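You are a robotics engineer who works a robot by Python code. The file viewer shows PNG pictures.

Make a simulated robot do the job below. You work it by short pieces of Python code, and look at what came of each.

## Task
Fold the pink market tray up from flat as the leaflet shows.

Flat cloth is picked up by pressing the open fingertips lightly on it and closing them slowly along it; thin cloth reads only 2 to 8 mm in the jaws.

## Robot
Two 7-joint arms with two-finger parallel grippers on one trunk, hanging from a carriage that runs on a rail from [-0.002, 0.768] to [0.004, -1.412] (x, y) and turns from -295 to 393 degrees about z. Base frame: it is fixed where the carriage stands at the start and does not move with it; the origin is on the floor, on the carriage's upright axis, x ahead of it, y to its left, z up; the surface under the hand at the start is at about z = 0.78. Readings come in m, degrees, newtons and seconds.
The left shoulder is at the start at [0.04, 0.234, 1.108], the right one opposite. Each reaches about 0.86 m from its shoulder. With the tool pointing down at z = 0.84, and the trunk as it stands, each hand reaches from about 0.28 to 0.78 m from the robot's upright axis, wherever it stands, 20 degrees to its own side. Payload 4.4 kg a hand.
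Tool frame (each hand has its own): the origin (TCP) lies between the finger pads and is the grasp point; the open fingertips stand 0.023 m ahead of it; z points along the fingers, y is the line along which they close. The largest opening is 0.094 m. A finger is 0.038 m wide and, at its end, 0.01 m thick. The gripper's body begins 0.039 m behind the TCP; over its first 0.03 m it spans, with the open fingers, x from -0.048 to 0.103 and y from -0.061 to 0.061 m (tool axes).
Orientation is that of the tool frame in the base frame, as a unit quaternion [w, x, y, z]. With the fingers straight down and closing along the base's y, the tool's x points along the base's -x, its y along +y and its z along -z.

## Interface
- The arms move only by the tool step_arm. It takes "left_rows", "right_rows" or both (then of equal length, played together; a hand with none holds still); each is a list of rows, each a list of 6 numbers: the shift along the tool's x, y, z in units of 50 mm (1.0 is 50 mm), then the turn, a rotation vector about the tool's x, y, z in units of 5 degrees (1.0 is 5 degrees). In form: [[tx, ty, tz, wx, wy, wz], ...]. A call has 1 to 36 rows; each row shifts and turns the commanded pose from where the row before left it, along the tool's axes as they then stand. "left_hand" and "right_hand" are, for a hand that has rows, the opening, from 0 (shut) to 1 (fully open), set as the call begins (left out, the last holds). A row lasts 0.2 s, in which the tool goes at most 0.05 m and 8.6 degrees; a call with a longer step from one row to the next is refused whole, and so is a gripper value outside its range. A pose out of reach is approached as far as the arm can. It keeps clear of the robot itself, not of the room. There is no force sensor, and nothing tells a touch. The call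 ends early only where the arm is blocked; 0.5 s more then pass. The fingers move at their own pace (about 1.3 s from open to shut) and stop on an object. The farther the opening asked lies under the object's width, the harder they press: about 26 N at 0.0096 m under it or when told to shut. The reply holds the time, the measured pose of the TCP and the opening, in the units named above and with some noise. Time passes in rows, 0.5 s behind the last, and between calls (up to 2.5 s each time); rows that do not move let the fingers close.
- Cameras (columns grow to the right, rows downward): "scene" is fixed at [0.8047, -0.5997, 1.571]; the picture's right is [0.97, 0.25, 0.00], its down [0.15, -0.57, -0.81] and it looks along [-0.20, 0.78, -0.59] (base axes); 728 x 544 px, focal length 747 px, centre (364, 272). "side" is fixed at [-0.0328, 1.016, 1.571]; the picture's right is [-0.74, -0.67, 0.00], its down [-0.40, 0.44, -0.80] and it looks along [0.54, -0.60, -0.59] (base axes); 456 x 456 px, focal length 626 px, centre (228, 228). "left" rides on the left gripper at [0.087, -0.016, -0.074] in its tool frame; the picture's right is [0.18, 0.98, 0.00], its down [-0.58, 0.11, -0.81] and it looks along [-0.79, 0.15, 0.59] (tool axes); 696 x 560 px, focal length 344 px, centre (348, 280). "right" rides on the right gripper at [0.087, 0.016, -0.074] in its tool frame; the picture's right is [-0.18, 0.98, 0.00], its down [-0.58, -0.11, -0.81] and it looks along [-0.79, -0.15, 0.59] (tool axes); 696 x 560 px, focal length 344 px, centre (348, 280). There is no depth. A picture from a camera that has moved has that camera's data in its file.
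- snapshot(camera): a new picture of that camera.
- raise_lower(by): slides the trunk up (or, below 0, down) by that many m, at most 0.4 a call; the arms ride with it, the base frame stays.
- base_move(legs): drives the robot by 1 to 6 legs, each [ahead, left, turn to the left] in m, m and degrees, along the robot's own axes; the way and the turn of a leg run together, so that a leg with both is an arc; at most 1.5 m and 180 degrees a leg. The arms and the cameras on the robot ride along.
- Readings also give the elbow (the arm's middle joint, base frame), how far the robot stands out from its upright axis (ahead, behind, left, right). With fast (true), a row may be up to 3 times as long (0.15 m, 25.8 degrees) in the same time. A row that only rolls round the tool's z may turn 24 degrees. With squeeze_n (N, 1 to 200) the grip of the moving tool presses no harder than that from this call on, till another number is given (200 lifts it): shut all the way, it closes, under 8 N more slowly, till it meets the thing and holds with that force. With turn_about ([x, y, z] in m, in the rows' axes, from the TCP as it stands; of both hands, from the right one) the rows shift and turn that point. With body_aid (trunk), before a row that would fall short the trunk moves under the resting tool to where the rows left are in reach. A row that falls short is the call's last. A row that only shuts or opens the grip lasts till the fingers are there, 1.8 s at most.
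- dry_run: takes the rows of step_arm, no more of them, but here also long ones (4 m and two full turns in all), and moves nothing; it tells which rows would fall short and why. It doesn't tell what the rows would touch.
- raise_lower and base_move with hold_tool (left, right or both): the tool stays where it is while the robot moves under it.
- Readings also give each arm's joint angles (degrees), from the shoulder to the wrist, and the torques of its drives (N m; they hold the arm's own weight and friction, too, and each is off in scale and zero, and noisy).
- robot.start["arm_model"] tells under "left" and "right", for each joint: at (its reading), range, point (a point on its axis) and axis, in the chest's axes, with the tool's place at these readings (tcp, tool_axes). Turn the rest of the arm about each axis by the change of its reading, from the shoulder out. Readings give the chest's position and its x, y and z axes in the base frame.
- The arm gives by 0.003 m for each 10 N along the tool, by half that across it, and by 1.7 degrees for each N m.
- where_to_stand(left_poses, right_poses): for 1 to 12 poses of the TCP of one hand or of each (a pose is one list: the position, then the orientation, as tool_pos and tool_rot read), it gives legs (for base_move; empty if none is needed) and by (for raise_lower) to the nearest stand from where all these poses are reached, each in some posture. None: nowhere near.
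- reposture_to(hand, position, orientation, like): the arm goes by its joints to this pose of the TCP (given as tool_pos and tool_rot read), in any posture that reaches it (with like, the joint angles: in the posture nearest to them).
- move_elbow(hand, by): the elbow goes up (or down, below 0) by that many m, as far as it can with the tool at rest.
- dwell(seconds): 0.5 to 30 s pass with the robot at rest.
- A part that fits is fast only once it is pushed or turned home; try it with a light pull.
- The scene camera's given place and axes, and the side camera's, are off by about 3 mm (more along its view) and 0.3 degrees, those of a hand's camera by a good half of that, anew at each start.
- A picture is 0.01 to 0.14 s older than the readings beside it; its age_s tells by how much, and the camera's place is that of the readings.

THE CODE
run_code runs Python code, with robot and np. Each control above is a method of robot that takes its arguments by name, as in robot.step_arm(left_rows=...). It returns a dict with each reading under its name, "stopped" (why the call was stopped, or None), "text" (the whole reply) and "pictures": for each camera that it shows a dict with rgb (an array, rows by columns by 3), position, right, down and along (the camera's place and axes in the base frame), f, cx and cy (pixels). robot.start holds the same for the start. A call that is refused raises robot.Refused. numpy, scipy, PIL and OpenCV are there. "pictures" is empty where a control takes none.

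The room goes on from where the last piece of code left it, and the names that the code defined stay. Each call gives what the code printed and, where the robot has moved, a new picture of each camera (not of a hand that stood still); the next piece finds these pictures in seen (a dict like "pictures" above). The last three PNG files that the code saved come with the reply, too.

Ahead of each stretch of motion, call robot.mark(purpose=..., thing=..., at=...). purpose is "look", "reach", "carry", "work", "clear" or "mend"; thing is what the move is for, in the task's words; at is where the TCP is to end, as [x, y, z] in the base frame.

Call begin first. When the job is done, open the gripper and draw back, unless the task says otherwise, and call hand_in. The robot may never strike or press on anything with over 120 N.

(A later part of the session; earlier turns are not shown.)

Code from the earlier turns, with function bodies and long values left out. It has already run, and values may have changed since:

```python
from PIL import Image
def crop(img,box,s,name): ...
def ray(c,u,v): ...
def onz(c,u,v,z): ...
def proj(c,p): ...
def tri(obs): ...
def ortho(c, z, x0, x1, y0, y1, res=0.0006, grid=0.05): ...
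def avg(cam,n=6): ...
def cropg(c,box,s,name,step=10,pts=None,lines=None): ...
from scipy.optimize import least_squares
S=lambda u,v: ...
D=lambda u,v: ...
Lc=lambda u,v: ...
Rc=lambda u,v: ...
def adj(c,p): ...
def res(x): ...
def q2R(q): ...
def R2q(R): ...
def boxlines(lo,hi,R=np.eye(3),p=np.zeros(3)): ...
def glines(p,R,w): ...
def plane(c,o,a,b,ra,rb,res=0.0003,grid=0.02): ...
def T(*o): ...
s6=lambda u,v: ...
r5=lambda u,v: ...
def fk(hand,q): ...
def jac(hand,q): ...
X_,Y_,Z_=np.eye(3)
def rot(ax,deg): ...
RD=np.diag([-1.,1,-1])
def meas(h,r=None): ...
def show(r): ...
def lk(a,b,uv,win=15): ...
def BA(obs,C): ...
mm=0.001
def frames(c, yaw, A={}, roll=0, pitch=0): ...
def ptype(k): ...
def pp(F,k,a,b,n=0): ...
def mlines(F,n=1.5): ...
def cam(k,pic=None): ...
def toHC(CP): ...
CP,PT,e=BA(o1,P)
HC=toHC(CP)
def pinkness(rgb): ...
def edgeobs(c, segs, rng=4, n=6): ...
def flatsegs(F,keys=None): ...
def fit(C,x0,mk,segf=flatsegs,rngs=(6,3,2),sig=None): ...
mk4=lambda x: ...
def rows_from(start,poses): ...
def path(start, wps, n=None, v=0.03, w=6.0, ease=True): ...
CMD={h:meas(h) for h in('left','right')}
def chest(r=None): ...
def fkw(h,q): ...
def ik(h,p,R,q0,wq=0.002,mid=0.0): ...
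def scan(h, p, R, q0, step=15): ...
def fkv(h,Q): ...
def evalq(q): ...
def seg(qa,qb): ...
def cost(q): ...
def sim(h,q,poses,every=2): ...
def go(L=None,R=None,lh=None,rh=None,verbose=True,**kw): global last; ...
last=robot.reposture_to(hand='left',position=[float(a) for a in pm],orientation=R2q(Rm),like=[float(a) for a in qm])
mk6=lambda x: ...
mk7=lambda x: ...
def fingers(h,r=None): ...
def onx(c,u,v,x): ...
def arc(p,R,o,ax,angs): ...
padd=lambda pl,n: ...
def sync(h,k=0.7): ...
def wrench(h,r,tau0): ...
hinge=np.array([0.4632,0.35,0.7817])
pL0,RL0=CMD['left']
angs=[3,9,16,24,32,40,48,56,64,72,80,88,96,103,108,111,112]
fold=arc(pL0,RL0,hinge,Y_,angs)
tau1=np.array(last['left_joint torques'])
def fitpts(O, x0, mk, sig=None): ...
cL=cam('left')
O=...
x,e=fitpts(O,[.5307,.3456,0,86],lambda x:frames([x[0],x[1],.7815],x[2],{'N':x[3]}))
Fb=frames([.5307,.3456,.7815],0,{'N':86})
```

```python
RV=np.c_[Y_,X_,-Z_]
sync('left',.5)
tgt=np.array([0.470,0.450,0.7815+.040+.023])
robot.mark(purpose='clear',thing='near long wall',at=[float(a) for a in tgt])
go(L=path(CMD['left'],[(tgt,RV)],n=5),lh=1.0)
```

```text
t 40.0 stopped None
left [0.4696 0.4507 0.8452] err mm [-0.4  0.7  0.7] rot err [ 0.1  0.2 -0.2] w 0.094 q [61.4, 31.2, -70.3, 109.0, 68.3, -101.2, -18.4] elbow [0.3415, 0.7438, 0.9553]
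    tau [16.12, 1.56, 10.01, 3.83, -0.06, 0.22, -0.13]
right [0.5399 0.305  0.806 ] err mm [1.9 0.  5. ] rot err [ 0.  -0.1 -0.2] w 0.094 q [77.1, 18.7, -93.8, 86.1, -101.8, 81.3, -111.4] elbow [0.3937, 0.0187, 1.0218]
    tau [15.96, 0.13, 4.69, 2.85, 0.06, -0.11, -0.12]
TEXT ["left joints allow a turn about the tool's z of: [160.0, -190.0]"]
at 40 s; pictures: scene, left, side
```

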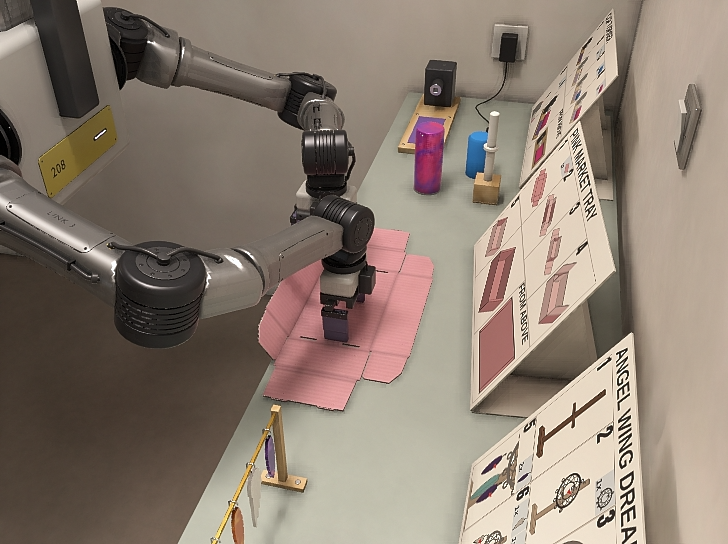

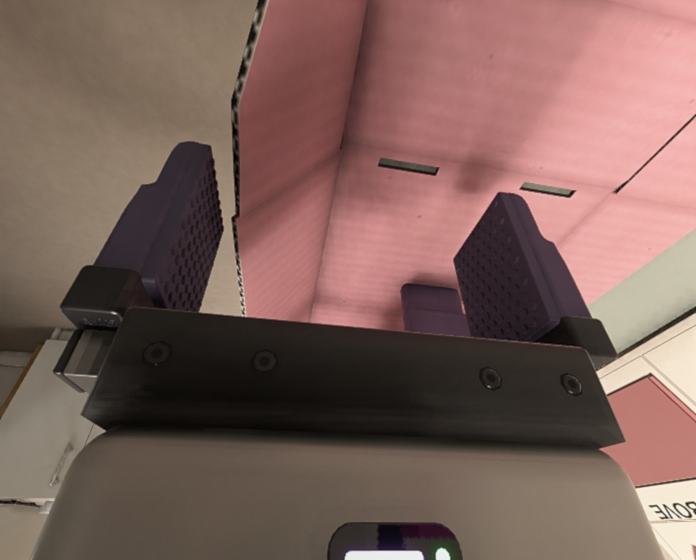

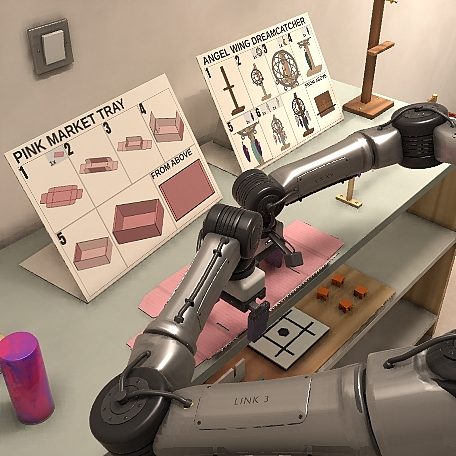

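```python
cL=cam('left')
O=[(cL,235,97,'NL',38,58,0),(cL,235.5,217,'N',62,104.5,0),(cL,379,161,'B',-49,101,1.5),(cL,438,171,'B',-22,101,1.5),(cL,521,186,'B',22,101,1.5),(cL,574,194,'B',49,101,1.5),(cL,616,191,'B',68.5,104.5,1.5)]
x,e=fitpts(O,[.5307,.3456,0,60],lambda x:frames([x[0],x[1],.7815],x[2],{'N':x[3]}));print(x,e)
x5,e=fitpts(O,[.5307,.3456,0,60,.7815],lambda x:frames([x[0],x[1],x[4]],x[2],{'N':x[3]}));print(x5,e)
Fb=frames([x[0],x[1],.7815],x[2],{'N':x[3]})
cropg(cL,(150,0,696,350),2.4,'a.png',20,lines=mlines(Fb)+fingers('left'))
cropg(cam('scene'),(250,220,450,420),5,'b.png',lines=mlines(Fb))
```

```text
[ 0.5335  0.3482  0.0479 56.294 ] [ 0.1  0.4 -0.5  0.2  0.1 -0.2 -1.6 -0.7  2.9 -1.2  0.3 -0.8 -1.1  2.4]
[ 0.5339  0.348   0.1242 55.9681  0.7811] [ 0.1  0.7 -0.4 -0.3  0.3 -0.  -1.5 -0.7  2.8 -1.3  0.2 -1.  -1.3  2.2]
at 40 s; pictures: a.png, b.png
```

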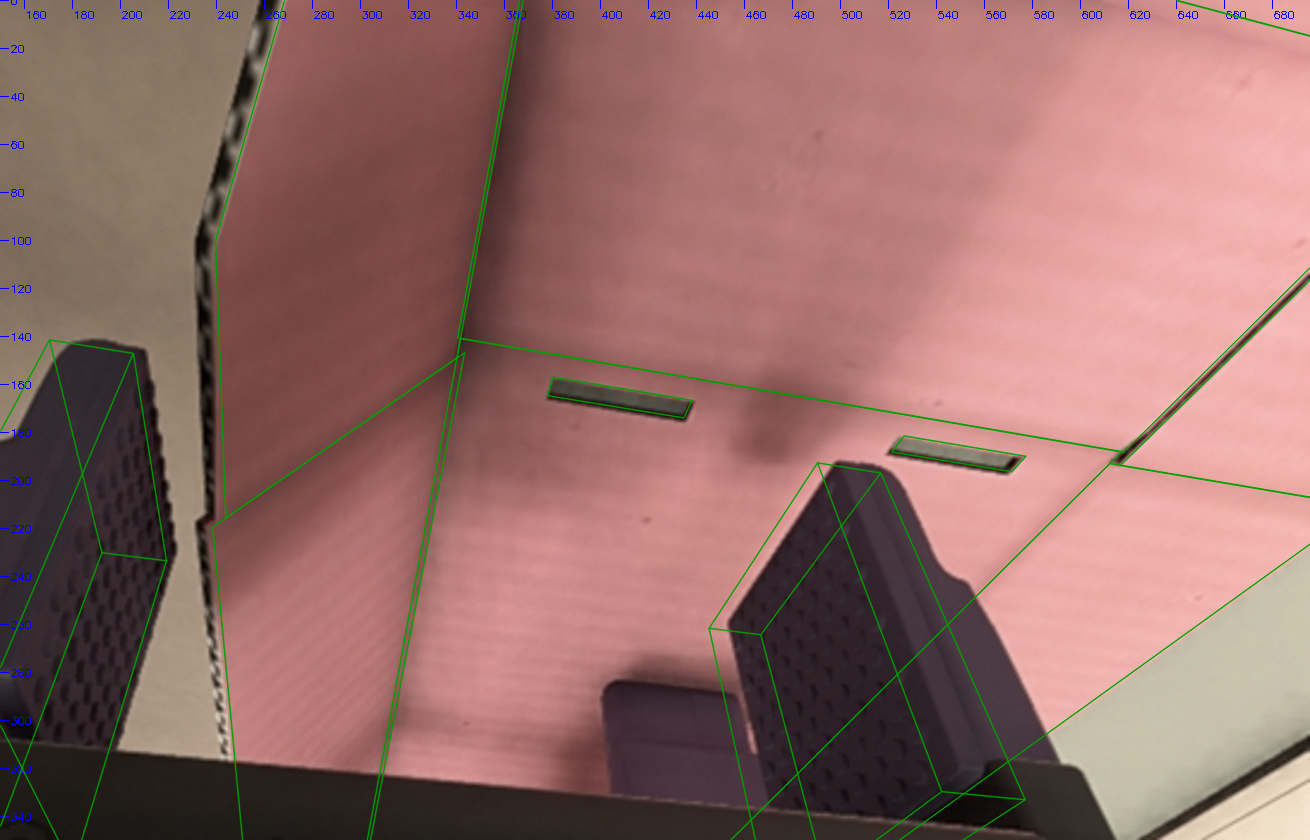

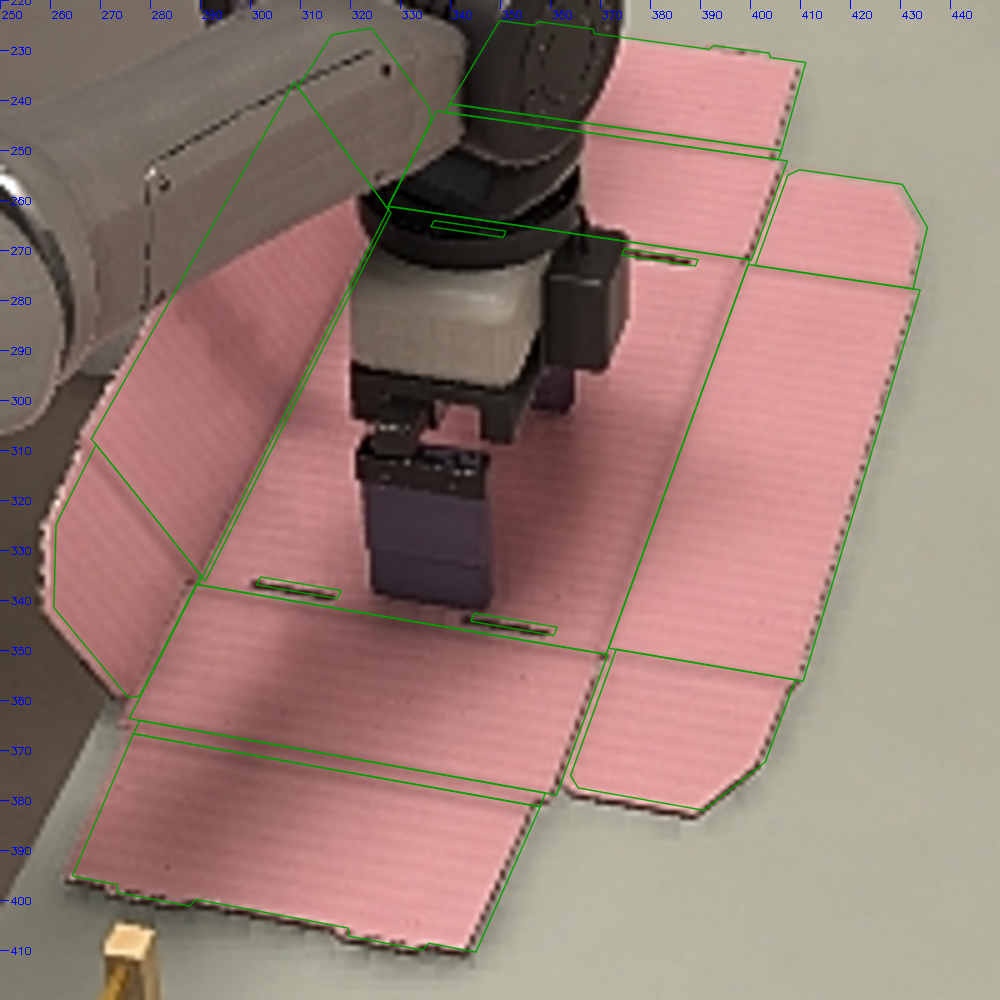

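```python
HC['left']=HC['left']+np.array([-.0013,.0006,0,-.003,-.006,0]);HC['right']=HC['right']+np.array([-.0002,-.0006,0,.003,-.001,0])
cL=cam('left');pL,RL=meas('left')
print(proj(cL,pL+RL@np.array([.019,-.047,.023])),proj(cL,pL+RL@np.array([.019,.047,.023])),'seen (211,146) (498,192)')
O=[(cL,)+o[1:] for o in O];x,e=fitpts(O,[.5307,.3456,0,60],lambda x:frames([x[0],x[1],.7815],x[2],{'N':x[3]}));print(x,e)
C=np.array([.5313,.346,.7815])
def wallpush(s,th,u,r=51,w=.094,C=None):
    # TCP of a vertical hand (closing along x) whose outer pad holds long wall s (-1 near, +1 far) at th degrees
    t=np.radians(th)
    if th<=90: out=62*np.cos(t)+1.5*np.sin(t);h=62*np.sin(t)-(62-r)
    else: out=r*np.cos(t)+1.5*np.sin(t);h=r*np.sin(t)-1.5*np.cos(t)
    return C+np.array([s*((67+out)*mm-w/2),u*mm,h*mm+.023])
sync('left',.5)
angs=[58,66,78,90,102,114,126,136,144,149,151,151,151,148,140,128,114,100,86,76,72]
pl=[(wallpush(-1,a,103,C=C),RV) for a in angs]
robot.mark(purpose='work',thing='over-fold the near long wall so that it stays up',at=[float(a) for a in pl[10][0]])
go(L=pl[:12]);tauA=np.array(last['left_joint torques']);rA=last
go(L=pl[13:])
Image.fromarray(rA['pictures']['left']['rgb']).save('a.png')
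```

```text
[211.8937 144.1932] [496.7523 189.5879] seen (211,146) (498,192)
[ 0.5314  0.3464 -0.133  55.9595] [ 0.   1.1 -0.3 -0.7  0.3 -0.3 -1.5 -0.8  2.8 -1.3  0.1 -1.  -1.3  2.3]
t 42.5 stopped None
left [0.5532 0.4492 0.8373] err mm [-2.   0.2  6.8] rot err [0.5 2.1 0.2] w 0.094 q [65.1, 24.9, -70.1, 88.7, 68.6, -99.0, -31.2] elbow [0.3645, 0.7084, 0.9652]
    tau [15.4, 2.82, 7.34, -0.19, -2.17, 1.92, -0.35]
right [0.5403 0.305  0.806 ] err mm [2.3 0.  5. ] rot err [ 0.  -0.2 -0.5] w 0.094 q [77.1, 18.7, -93.8, 85.9, -101.9, 81.3, -111.3] elbow [0.3937, 0.0187, 1.0218]
    tau [14.94, -0.01, 3.93, 3.81, 0.45, 0.0, -0.18]
TEXT ["left joints allow a turn about the tool's z of: [140.0, -140.0]"]
t 44.6 stopped None
left [0.4905 0.45   0.8535] err mm [-0.2  1.   1. ] rot err [0.2 0.2 0. ] w 0.094 q [63.1, 29.8, -70.1, 104.8, 69.0, -101.1, -20.9] elbow [0.3494, 0.7412, 0.9634]
    tau [16.92, 1.65, 10.31, 3.73, 0.09, 0.25, -0.13]
right [0.5403 0.305  0.806 ] err mm [2.3 0.  5. ] rot err [ 0.  -0.1 -0.5] w 0.094 q [77.0, 18.6, -93.8, 86.0, -101.9, 81.2, -111.2] elbow [0.3937, 0.0187, 1.0218]
    tau [16.17, 0.38, 4.51, 3.22, 0.14, 0.0, -0.15]
TEXT ["left joints allow a turn about the tool's z of: [150.0, -170.0]"]
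Traceback (most recent call last):
  File "code31", line 19, in <module>
    Image.fromarray(rA['pictures']['left']['rgb']).save('a.png')
                    ~~~~~~~~~~~~~~^^^^^^^^
KeyError: 'left'
at 45 s; pictures: scene, left, side
```

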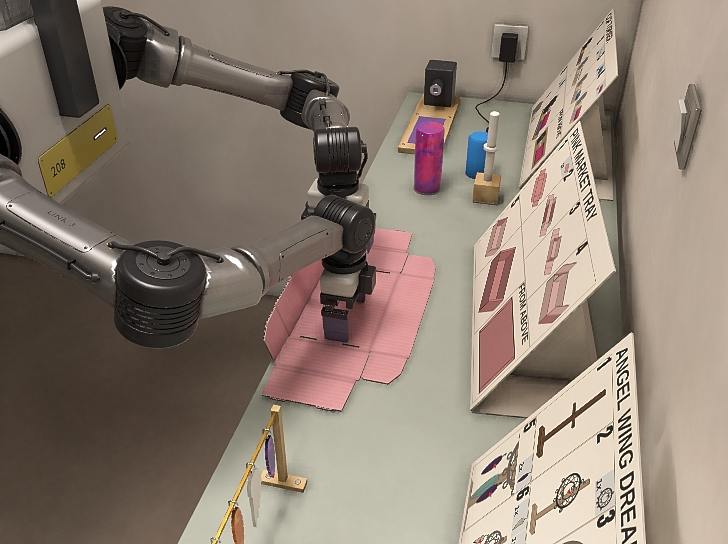

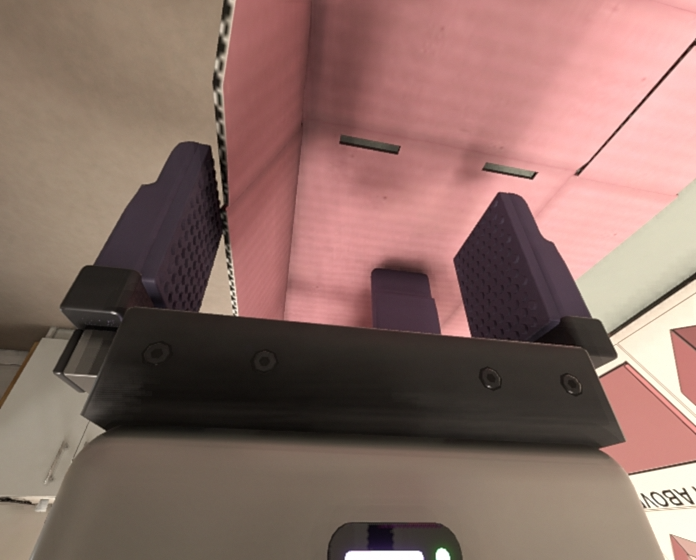

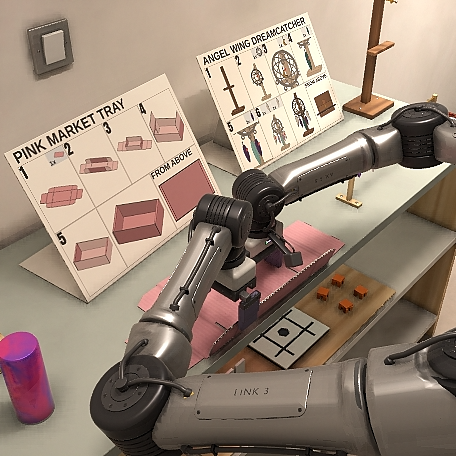

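```python
cL=cam('left')
O=[(cL,219,76,'NL',38,58,0),(cL,341,140,'B',-49,101,1.5),(cL,400,150,'B',-22,101,1.5),(cL,483,166.5,'B',22,101,1.5),(cL,536.5,175,'B',49,101,1.5),(cL,578,173.5,'B',68.5,104.5,1.5)]
x,e=fitpts(O,[.5307,.3456,0,70],lambda x:frames([x[0],x[1],.7815],x[2],{'N':x[3]}));print(x,e)
Fb=frames([x[0],x[1],.7815],x[2],{'N':x[3]})
cropg(cL,(150,0,450,350),3,'a.png',20,lines=mlines(Fb,0)[:4]+fingers('left'))
cropg(cam('scene'),(250,220,450,420),5,'b.png',lines=mlines(Fb))
p,R=meas('left',rA);tip=p+R@np.array([0,-.047,.023]);d=tip-(C+[-.067,0,0]);print(d,180-np.degrees(np.arctan2(d[2],d[0]))+np.degrees(np.arcsin(.0015/np.hypot(d[0],d[2]))))
J=jac('left',rA['left_joint angles']);print(np.linalg.lstsq(J.T,tauA-np.array([19.5,1.2,10.2,4.3,0.05,0.2,-.1]),rcond=None)[0])
```

```text
[ 0.5331  0.3463 -1.0741 69.4285] [-0.6  1.5  1.3 -2.  -0.6 -1.3  3.2 -1.4 -0.4 -0.5 -2.5  1.9]
[0.0411 0.1033 0.0345] 141.54550312691902
[ 15.2442  -1.4348 -16.6107   0.0098  -0.3004  -0.2629]
at 45 s; pictures: a.png, b.png
```

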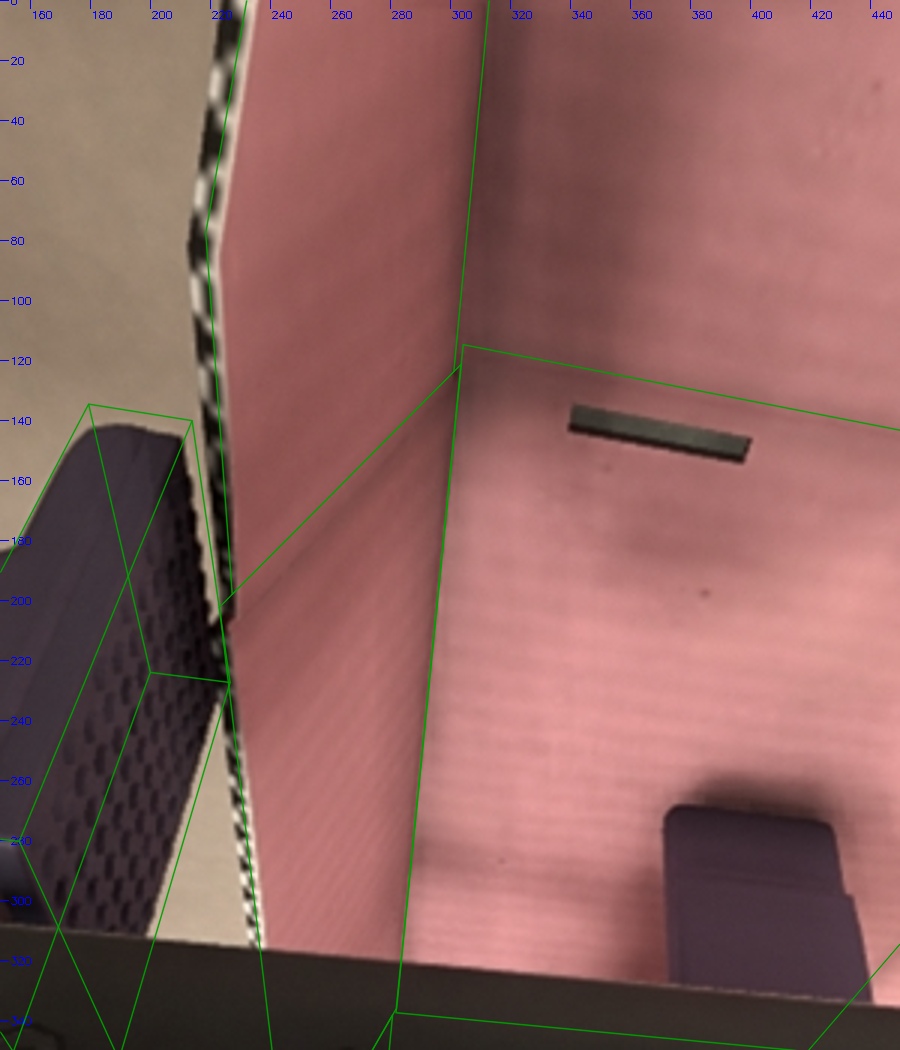

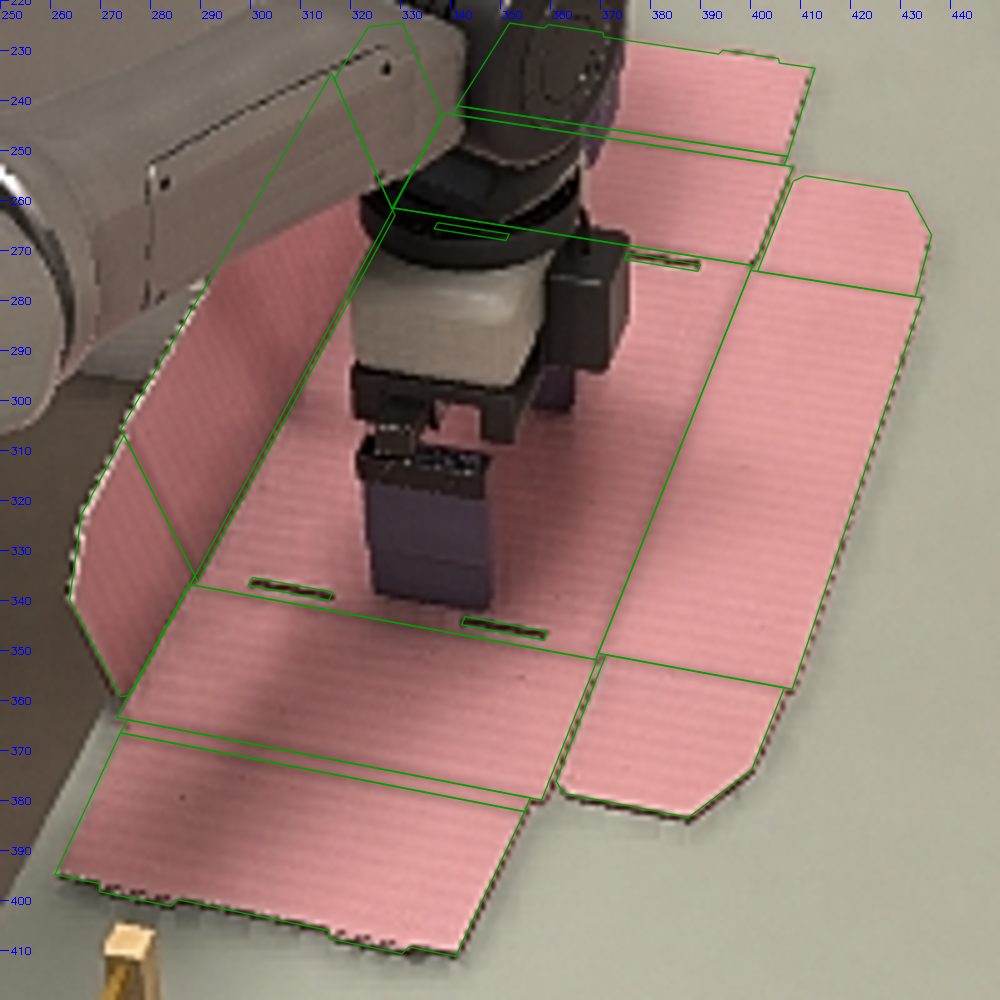

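```python
sync('left',.5)
C=np.array([.5331,.3463,.7815]);yawT=-1.07;RT=rot(Z_,yawT)
def loc(v,u,h): return C+RT@np.array([v,u,h])*mm
TZ=0.7798
Rl=RT@rot(Y_,3)@RV
def tcp_for(pt,R,off): return np.array(pt)-R@np.array(off)
padF=[0,.047,.023]
e0=loc(129+6,95,0);e0[2]=TZ-0.0003
pF=tcp_for(e0,Rl,padF)
p0=CMD['left'][0]
plL=path(CMD['left'],[(p0+[0.002,0,.020],RV,.012),(np.array([.56,.445,.872]),RV),(pF+[0,0,.022],Rl,.025),(pF,Rl,.008)],v=.03)
h0=CMD['right'][0];h1=np.array([.5295,.306,.8005])
plR=[(np.array([.5399,.305,.806]),RD),(np.array([.5395,.305,.810]),RD),(np.array([.533,.306,.8105]),RD),(h1*[1,1,0]+[0,0,.8095],RD),(h1*[1,1,0]+[0,0,.805],RD),(h1,RD)]
plR=[CMD['right']]*3+plR
print(len(plL))
robot.mark(purpose='reach',thing='edge of the far long wall',at=[float(a) for a in pF])
go(L=plL,R=plR)
```

```text
12
t 47.1 stopped None
left [0.6243 0.4397 0.8059] err mm [0.2 0.1 1. ] rot err [ 0.  -0.2 -0.1] w 0.0931 q [68.8, 16.4, -74.4, 65.2, 69.7, -91.6, -44.7] elbow [0.386, 0.6542, 0.9804]
    tau [17.78, 0.8, 7.89, 3.17, -0.03, 0.75, -0.1]
right [0.5297 0.3079 0.8057] err mm [0.2 1.9 5.2] rot err [ 0.  -0.1  0.2] w 0.0935 q [77.0, 19.1, -94.0, 88.0, -102.1, 81.5, -110.2] elbow [0.3915, 0.0169, 1.0236]
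    tau [15.8, 0.81, 5.02, 1.97, -0.39, -0.59, -0.06]
TEXT ["left joints allow a turn about the tool's z of: [130.0, -260.0]", "right joints allow a turn about the tool's z of: [300.0, -60.0]"]
at 47 s; pictures: scene, right, left, side
```

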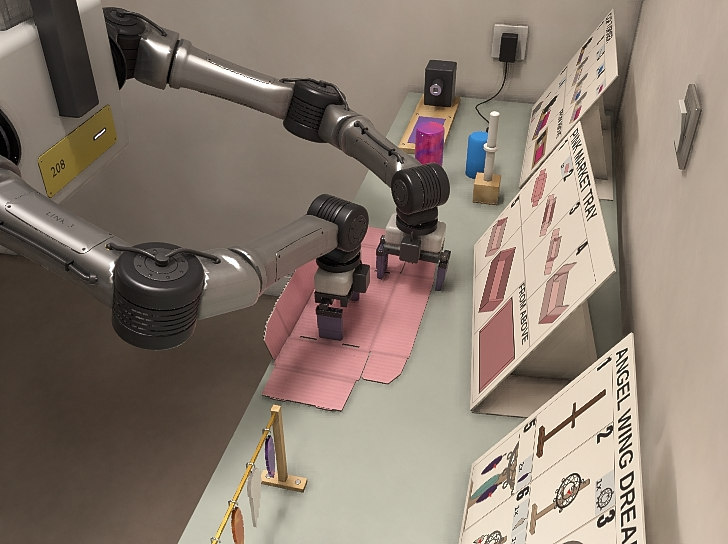

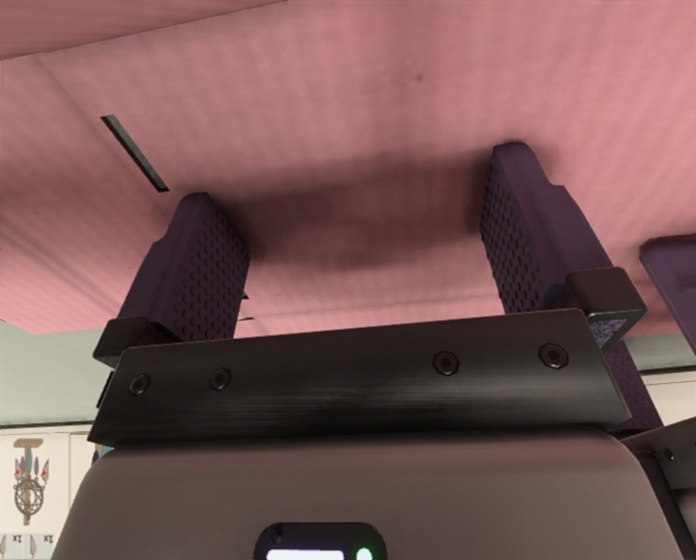

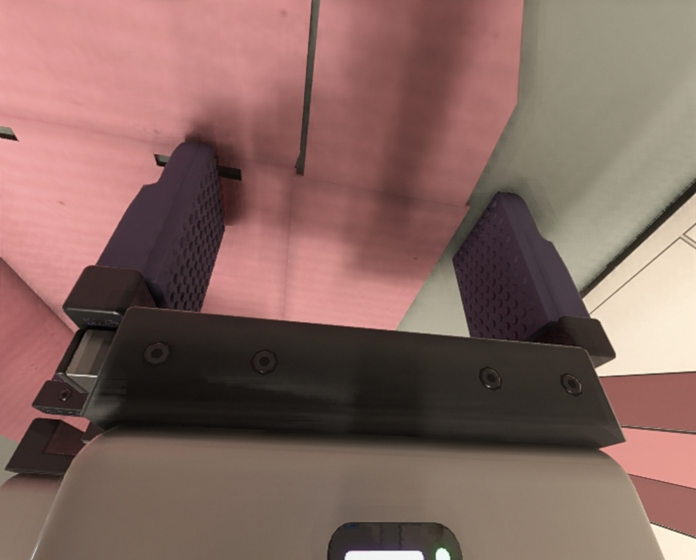

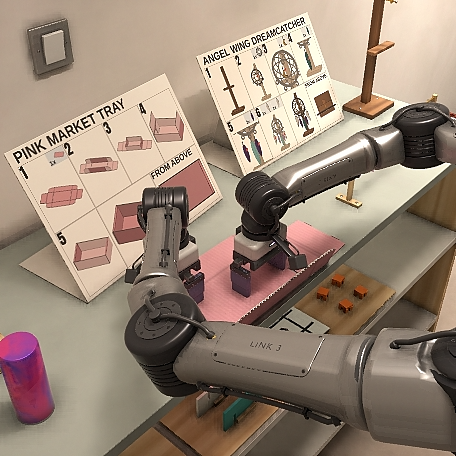

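```python
cL=cam('left')
O=[(cL,470,205.5,'F',62,104.5,1.5),(cL,517.5,103,'FL',38,58,1.5),(cL,241,174,'B',49,101,1.5),(cL,157,160,'B',22,101,1.5),(cL,299,174,'B',68.5,104.5,1.5)]
x,e=fitpts(O,[.533,.346,-1],lambda x:frames([x[0],x[1],.7815],x[2],{'N':69}));print(x,e)
Fb=frames([x[0],x[1],.7815],x[2],{'N':69})
cropg(cL,(280,60,600,340),4,'a.png',20,lines=mlines(Fb)+fingers('left'))
p,R=meas('left');print('pad edge',p+R@padF,'wall edge',onz(cL,470,205.5,.783),onz(cL,398,329,.783),'pad corners seen',onz(cL,498,192,.7805),onz(cL,454,260,.7805))
```

```text
[ 0.5297  0.3462 -1.4266] [-3.   2.1 -0.  -2.6  0.6 -0.3  1.9 -1.7  0.4  2. ]
pad edge [0.6701 0.4388 0.7806] wall edge [0.6618 0.4486 0.783 ] [0.662  0.3547 0.783 ] pad corners seen [0.6699 0.4543 0.7805] [0.6698 0.4164 0.7805]
at 47 s; pictures: a.png
```

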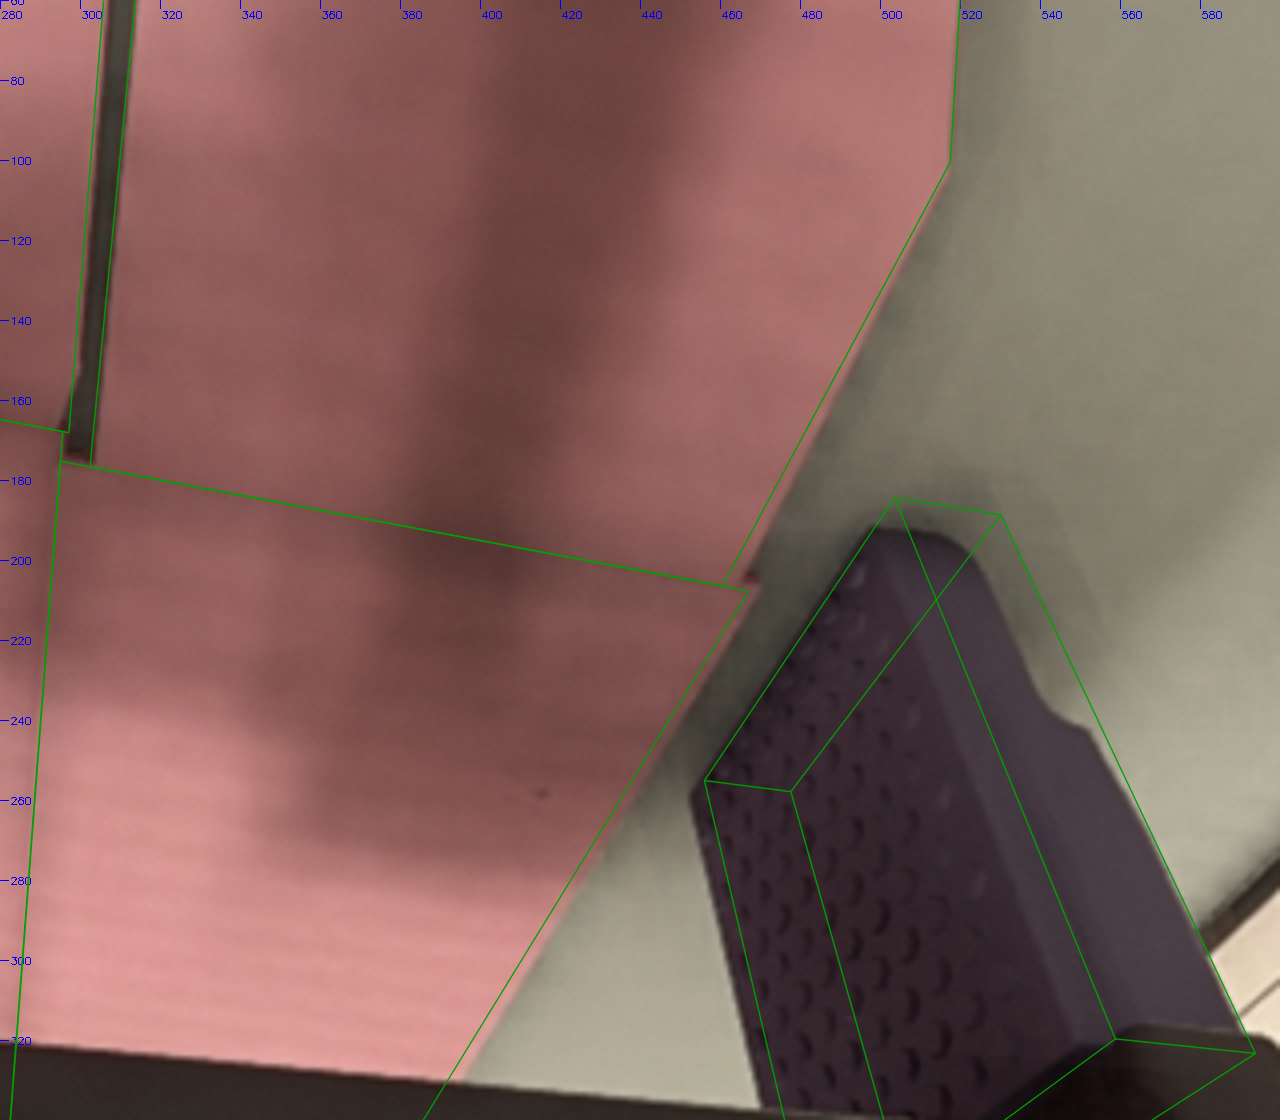

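```python
pe=CMD['left'][0]+CMD['left'][1]@padF;print(pe)
hx=pe[0]-0.0085-0.062;hz=0.7815;yy=pe[1]
def farpad(th,inter,drop,r=51):
    t=np.radians(th)
    if th<=90: o=62*np.cos(t)+1.5*np.sin(t)-inter;h=62*np.sin(t)-1.5*np.cos(t)-drop
    else: o=r*np.cos(t)+1.5*np.sin(t);h=r*np.sin(t)-1.5*np.cos(t)
    return (tcp_for([hx+o*mm,yy,hz+h*mm],Rl,padF),Rl)
pl=[farpad(0,-4,.2),farpad(0,0,.2),farpad(0,2.5,.2),farpad(0,3.5,0),farpad(2,3.5,0),farpad(6,3.5,0),farpad(12,3.3,0),farpad(20,3,0),farpad(29,2.6,0),farpad(38,2.2,0),farpad(45,2,0)]
robot.mark(purpose='work',thing='fold the far long wall up',at=[float(a) for a in farpad(141,0,0)[0]])
go(L=pl)
```

```text
[0.6699 0.4388 0.7795]
t 49.7 stopped None
left [0.5968 0.4378 0.8472] err mm [ 0.3 -1.8 -2.5] rot err [-0.1  0.   0. ] w 0.0939 q [70.5, 20.4, -73.5, 76.4, 72.4, -96.3, -38.1] elbow [0.381, 0.681, 0.995]
    tau [20.46, 0.14, 10.29, 3.57, 0.18, 0.06, -0.09]
right [0.5309 0.3073 0.8066] err mm [1.4 1.3 6.1] rot err [ 0.  -0.1  0.5] w 0.0937 q [77.0, 19.0, -94.0, 87.9, -102.2, 81.4, -110.4] elbow [0.3893, 0.0162, 1.0266]
    tau [16.41, 0.76, 4.81, 1.79, -0.23, -0.12, 0.16]
TEXT ["left joints allow a turn about the tool's z of: [130.0, -120.0]"]
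at 50 s; pictures: scene, left, side
```

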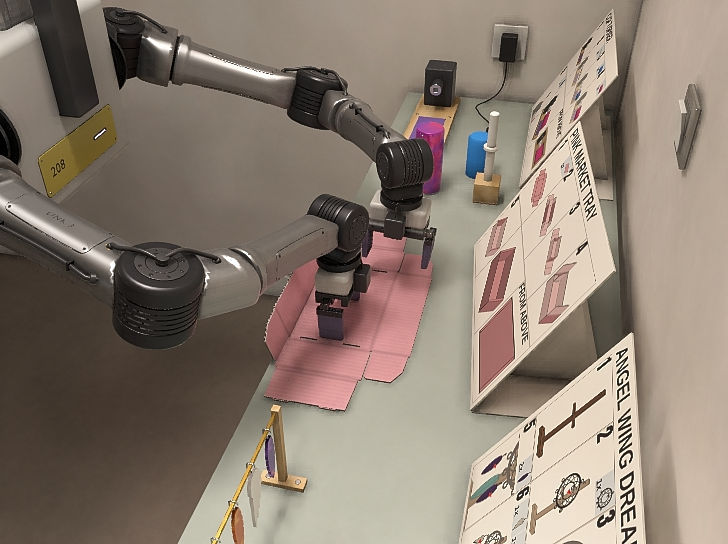

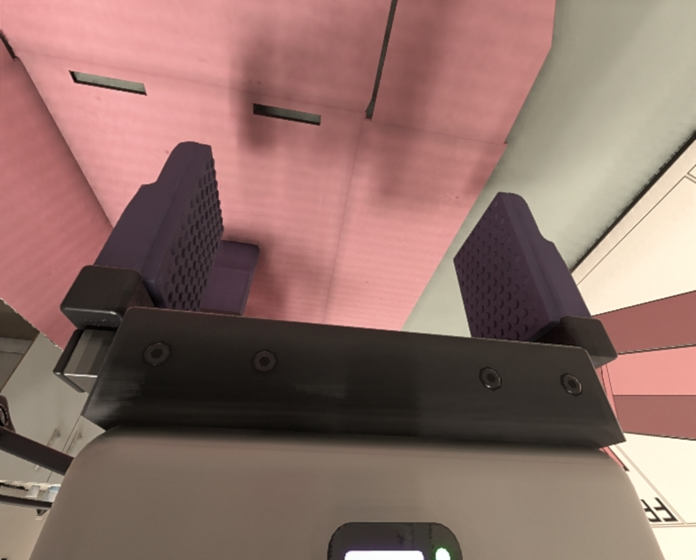

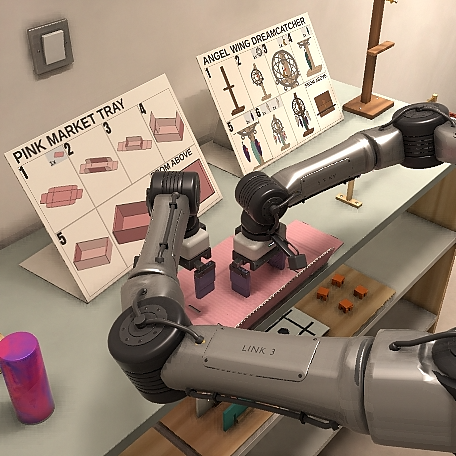

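```python
cL=cam('left')
O=[(cL,507,142.5,'F',62,104.5,1.5),(cL,552,45,'FL',38,58,1.5),(cL,69.5,74,'B',-49,101,1.5),(cL,145.5,90,'B',-22,101,1.5),(cL,320.5,120,'B',49,101,1.5),(cL,254,108.5,'B',22,101,1.5),(cL,369,118,'B',68.5,104.5,1.5)]
x,e=fitpts(O,[.533,.346,-1,0],lambda x:frames([x[0],x[1],.7815],x[2],{'N':69,'F':x[3]}));print(x,e)
ks=['F','FL','FR','iR','iL']
x2,n_,e=fit([cam('scene'),cam('side')],[.532,.346,-.5,0],lambda x:frames([x[0],x[1],.7815],x[2],{'N':69,'F':x[3]}),lambda F:flatsegs(F,ks),rngs=(4,3,2));print(x2,n_,e)
Fb=frames([x2[0],x2[1],.7815],x2[2],{'N':69,'F':x2[3]})
cropg(cam('scene'),(250,220,450,420),5,'b.png',lines=mlines(Fb))
cropg(cL,(0,0,696,340),2,'a.png',20,lines=mlines(Fb))
```

```text
[0.5291 0.3484 0.3957 0.4792] [-1.7  2.3 -0.3 -1.9  3.3  0.9 -1.3 -2.3 -0.1 -0.9  1.3 -1.  -1.3  1.3]
[0.5311 0.3466 0.7412 0.1   ] [52, 20] 0.27576972829814284
at 50 s; pictures: b.png, a.png
```

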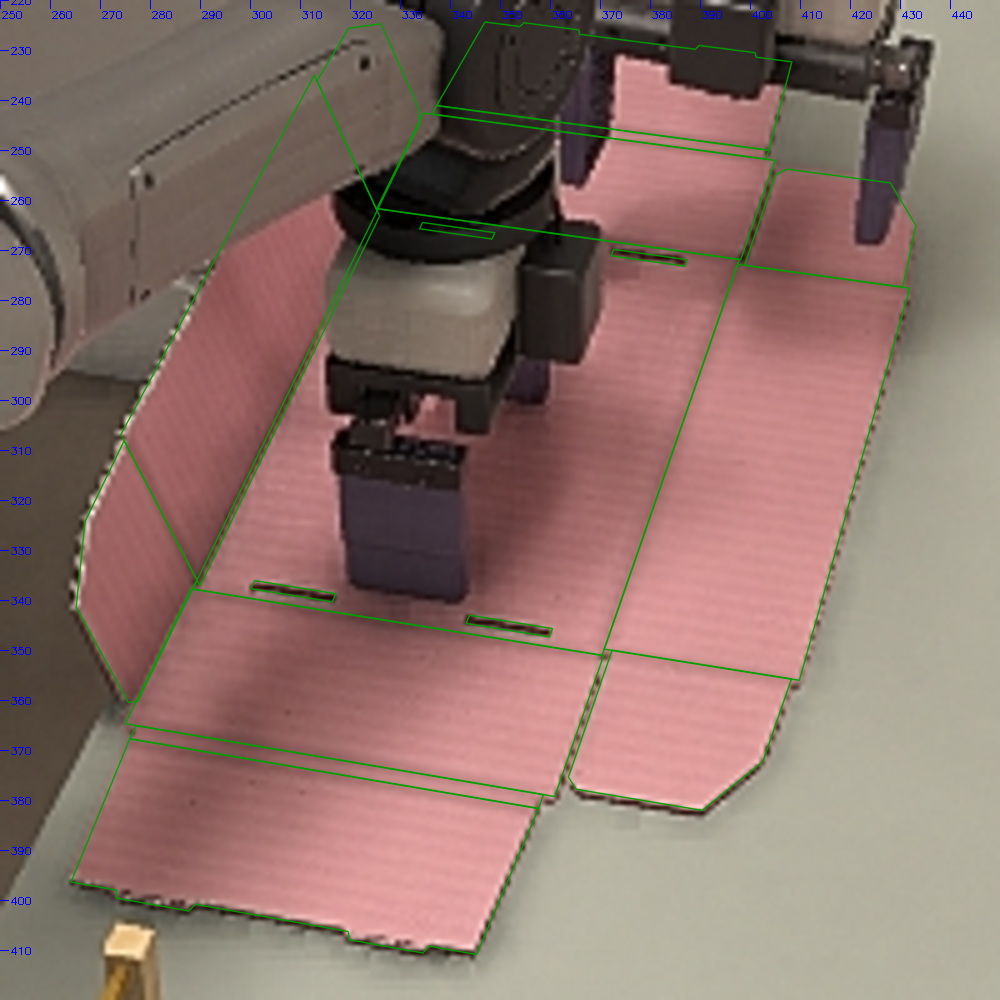

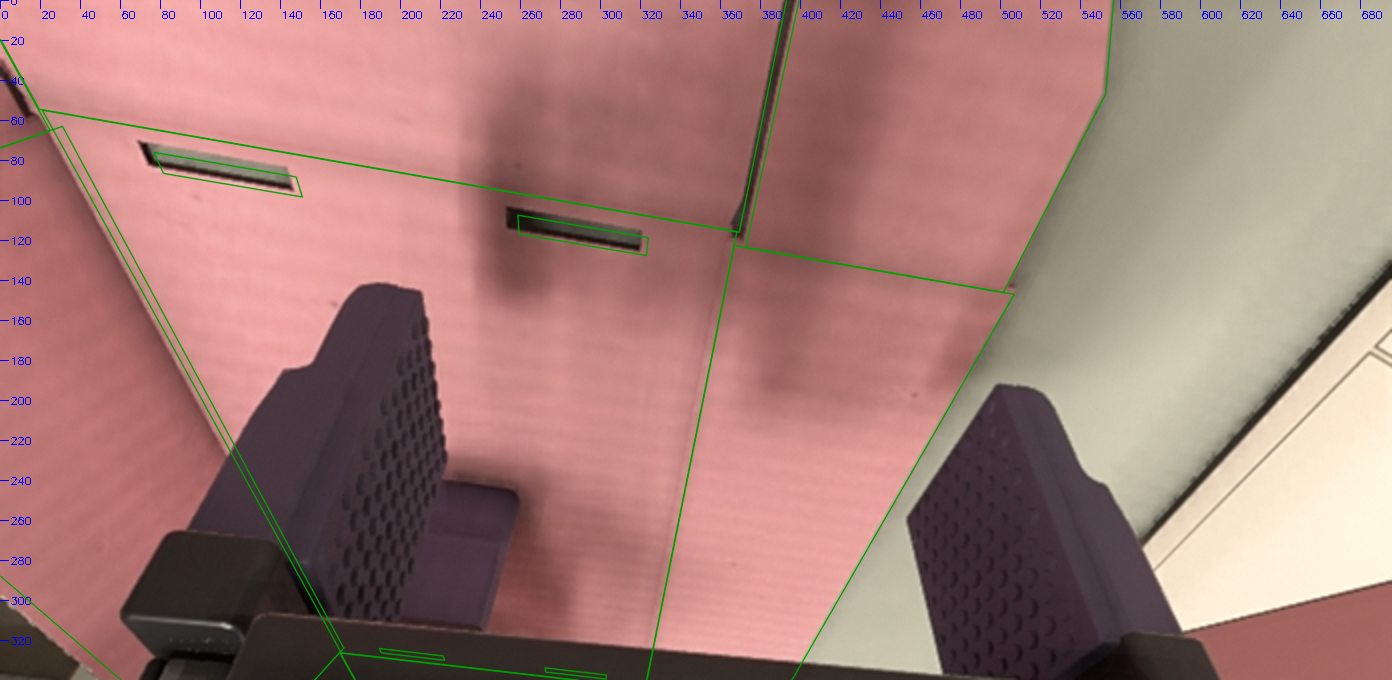

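```python
C=np.array([.5305,.347,.7815]);yawT=0.6;RT=rot(Z_,yawT)
print('edge by cam',onz(cL,507,142.5,.783),onz(cL,403,329,.783),loc(129,72,0))
Rl=RT@rot(Y_,2.6)@RV
ed=loc(129,72,0);hx=ed[0]-.062;yy=ed[1]
a0=farpad(0,-6,1.0)
plL=path(CMD['left'],[(a0[0]+[-.001,0,.016],Rl,.02),(a0[0],Rl,.007)],v=.02)
h2=CMD['right'][0].copy();h2[2]=0.796
robot.mark(purpose='mend',thing='edge of the far long wall, which slipped off the pad',at=[float(a) for a in a0[0]])
go(L=plL,R=path(CMD['right'],[(h2,RD)],n=5))
pl=[farpad(0,-2,.7),farpad(0,2,.7),farpad(0,5,.7),farpad(0.5,6,.5),farpad(3,6.5,.5),farpad(8,7,.5),farpad(15,7,.5),farpad(23,6,.5),farpad(32,5,.5),farpad(40,4,.5),farpad(45,3.5,.5)]
robot.mark(purpose='work',thing='fold the far long wall up',at=[float(a) for a in farpad(141,0,0)[0]])
go(L=pl)
```

```text
edge by cam [0.6577 0.4546 0.783 ] [0.6618 0.2851 0.783 ] [0.6587 0.4203 0.7815]
t 51.3 stopped None
left [0.6205 0.4188 0.8057] err mm [ 1.7 -1.1  1.6] rot err [ 0.1 -0.2 -0.3] w 0.0937 q [68.6, 14.7, -74.8, 65.6, 69.1, -91.3, -41.1] elbow [0.3901, 0.6438, 0.9813]
    tau [19.99, 0.03, 8.58, 2.78, -0.11, 0.32, -0.13]
right [0.5309 0.3073 0.8065] err mm [ 1.4  1.3 10.5] rot err [ 0.  -0.1  0.5] w 0.0937 q [76.9, 19.0, -94.0, 88.0, -102.3, 81.4, -110.3] elbow [0.3935, 0.0165, 1.0206]
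    tau [11.04, 1.42, 1.82, 1.43, -0.41, -0.46, 0.13]
TEXT ["left joints allow a turn about the tool's z of: [130.0, -250.0]", "right joints allow a turn about the tool's z of: [300.0, -60.0]"]
t 53.9 stopped None
left [0.5918 0.4183 0.8483] err mm [-0.4 -1.6 -0.6] rot err [ 0.1  0.1 -0.1] w 0.094 q [69.9, 18.3, -72.9, 76.5, 71.1, -96.9, -34.8] elbow [0.3871, 0.6684, 0.9889]
    tau [21.45, 0.71, 10.3, 3.95, 0.13, 0.12, -0.09]
right [0.53   0.308  0.8055] err mm [0.5 2.  9.5] rot err [ 0.  -0.1  0.9] w 0.0938 q [76.9, 19.0, -94.1, 88.1, -102.2, 81.4, -110.7] elbow [0.3914, 0.0197, 1.0213]
    tau [11.41, 1.34, 2.1, 0.86, -0.56, -0.36, 0.37]
TEXT ["left joints allow a turn about the tool's z of: [140.0, -110.0]"]
at 54 s; pictures: scene, left, side
```

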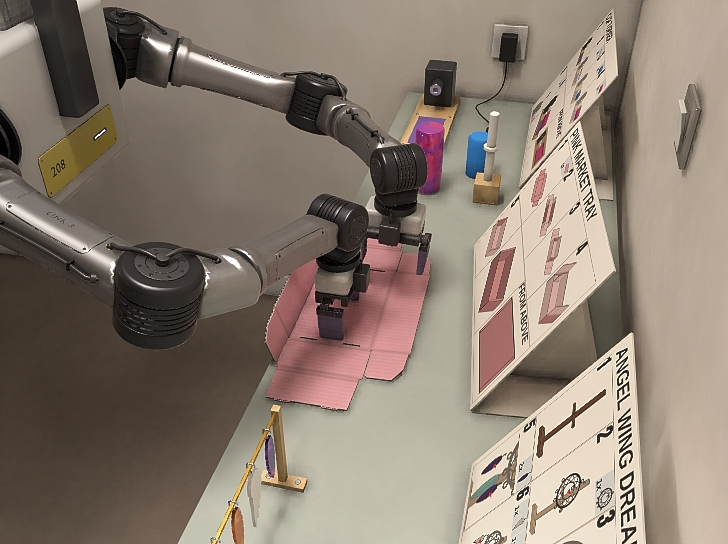

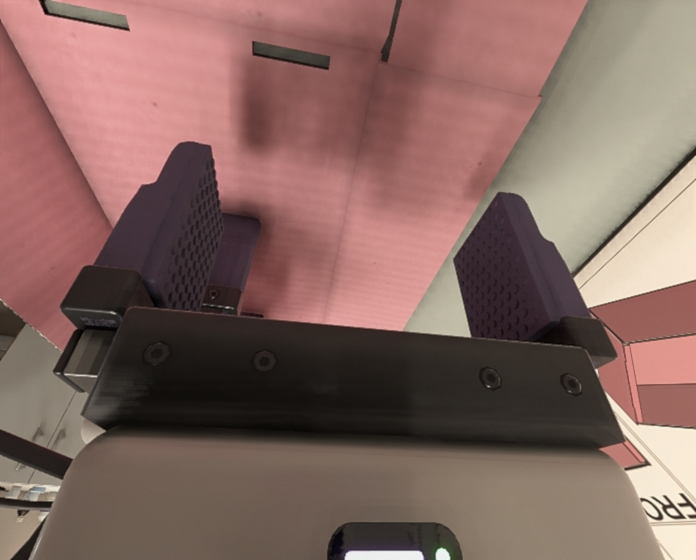

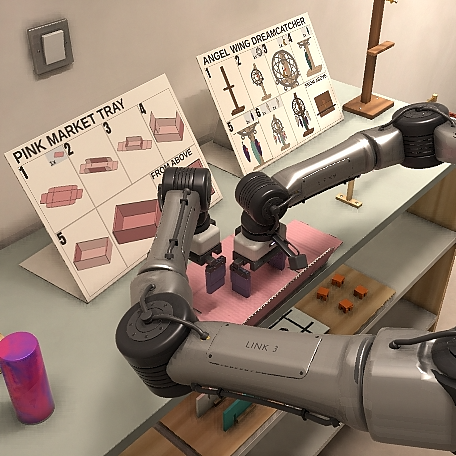

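```python
cL=cam('left')
O=[(cL,542,96.5,'F',62,104.5,1.5),(cL,41.5,5,'B',-49,101,1.5),(cL,128,23.5,'B',-22,101,1.5),(cL,329,63,'B',49,101,1.5),(cL,252.5,48,'B',22,101,1.5),(cL,385,60,'B',68.5,104.5,1.5)]
x,e=fitpts(O,[.533,.346,1,0],lambda x:frames([x[0],x[1],.7815],x[2],{'N':69,'F':x[3]}));print(x,e)
x2,n_,e=fit([cam('scene'),cam('side')],[.530,.346,1.5,0],lambda x:frames([x[0],x[1],.7815],x[2],{'N':69,'F':x[3]}),lambda F:flatsegs(F,ks),rngs=(4,3,2));print(x2,n_,e)
Fb=frames([x2[0],x2[1],.7815],x2[2],{'N':69,'F':x2[3]})
cropg(cam('scene'),(340,250,450,410),7,'b.png')
cropg(cL,(0,0,696,340),2,'a.png',20,lines=mlines(Fb))
```

```text
[0.5289 0.3487 1.8868 3.4106] [-0.1  0.   0.4  1.4 -2.2 -1.   0.6 -1.2  2.3 -0.6 -1.   1.5]
[0.5289 0.3471 1.7912 1.3787] [47, 16] 0.21173355053664264
at 54 s; pictures: b.png, a.png
```

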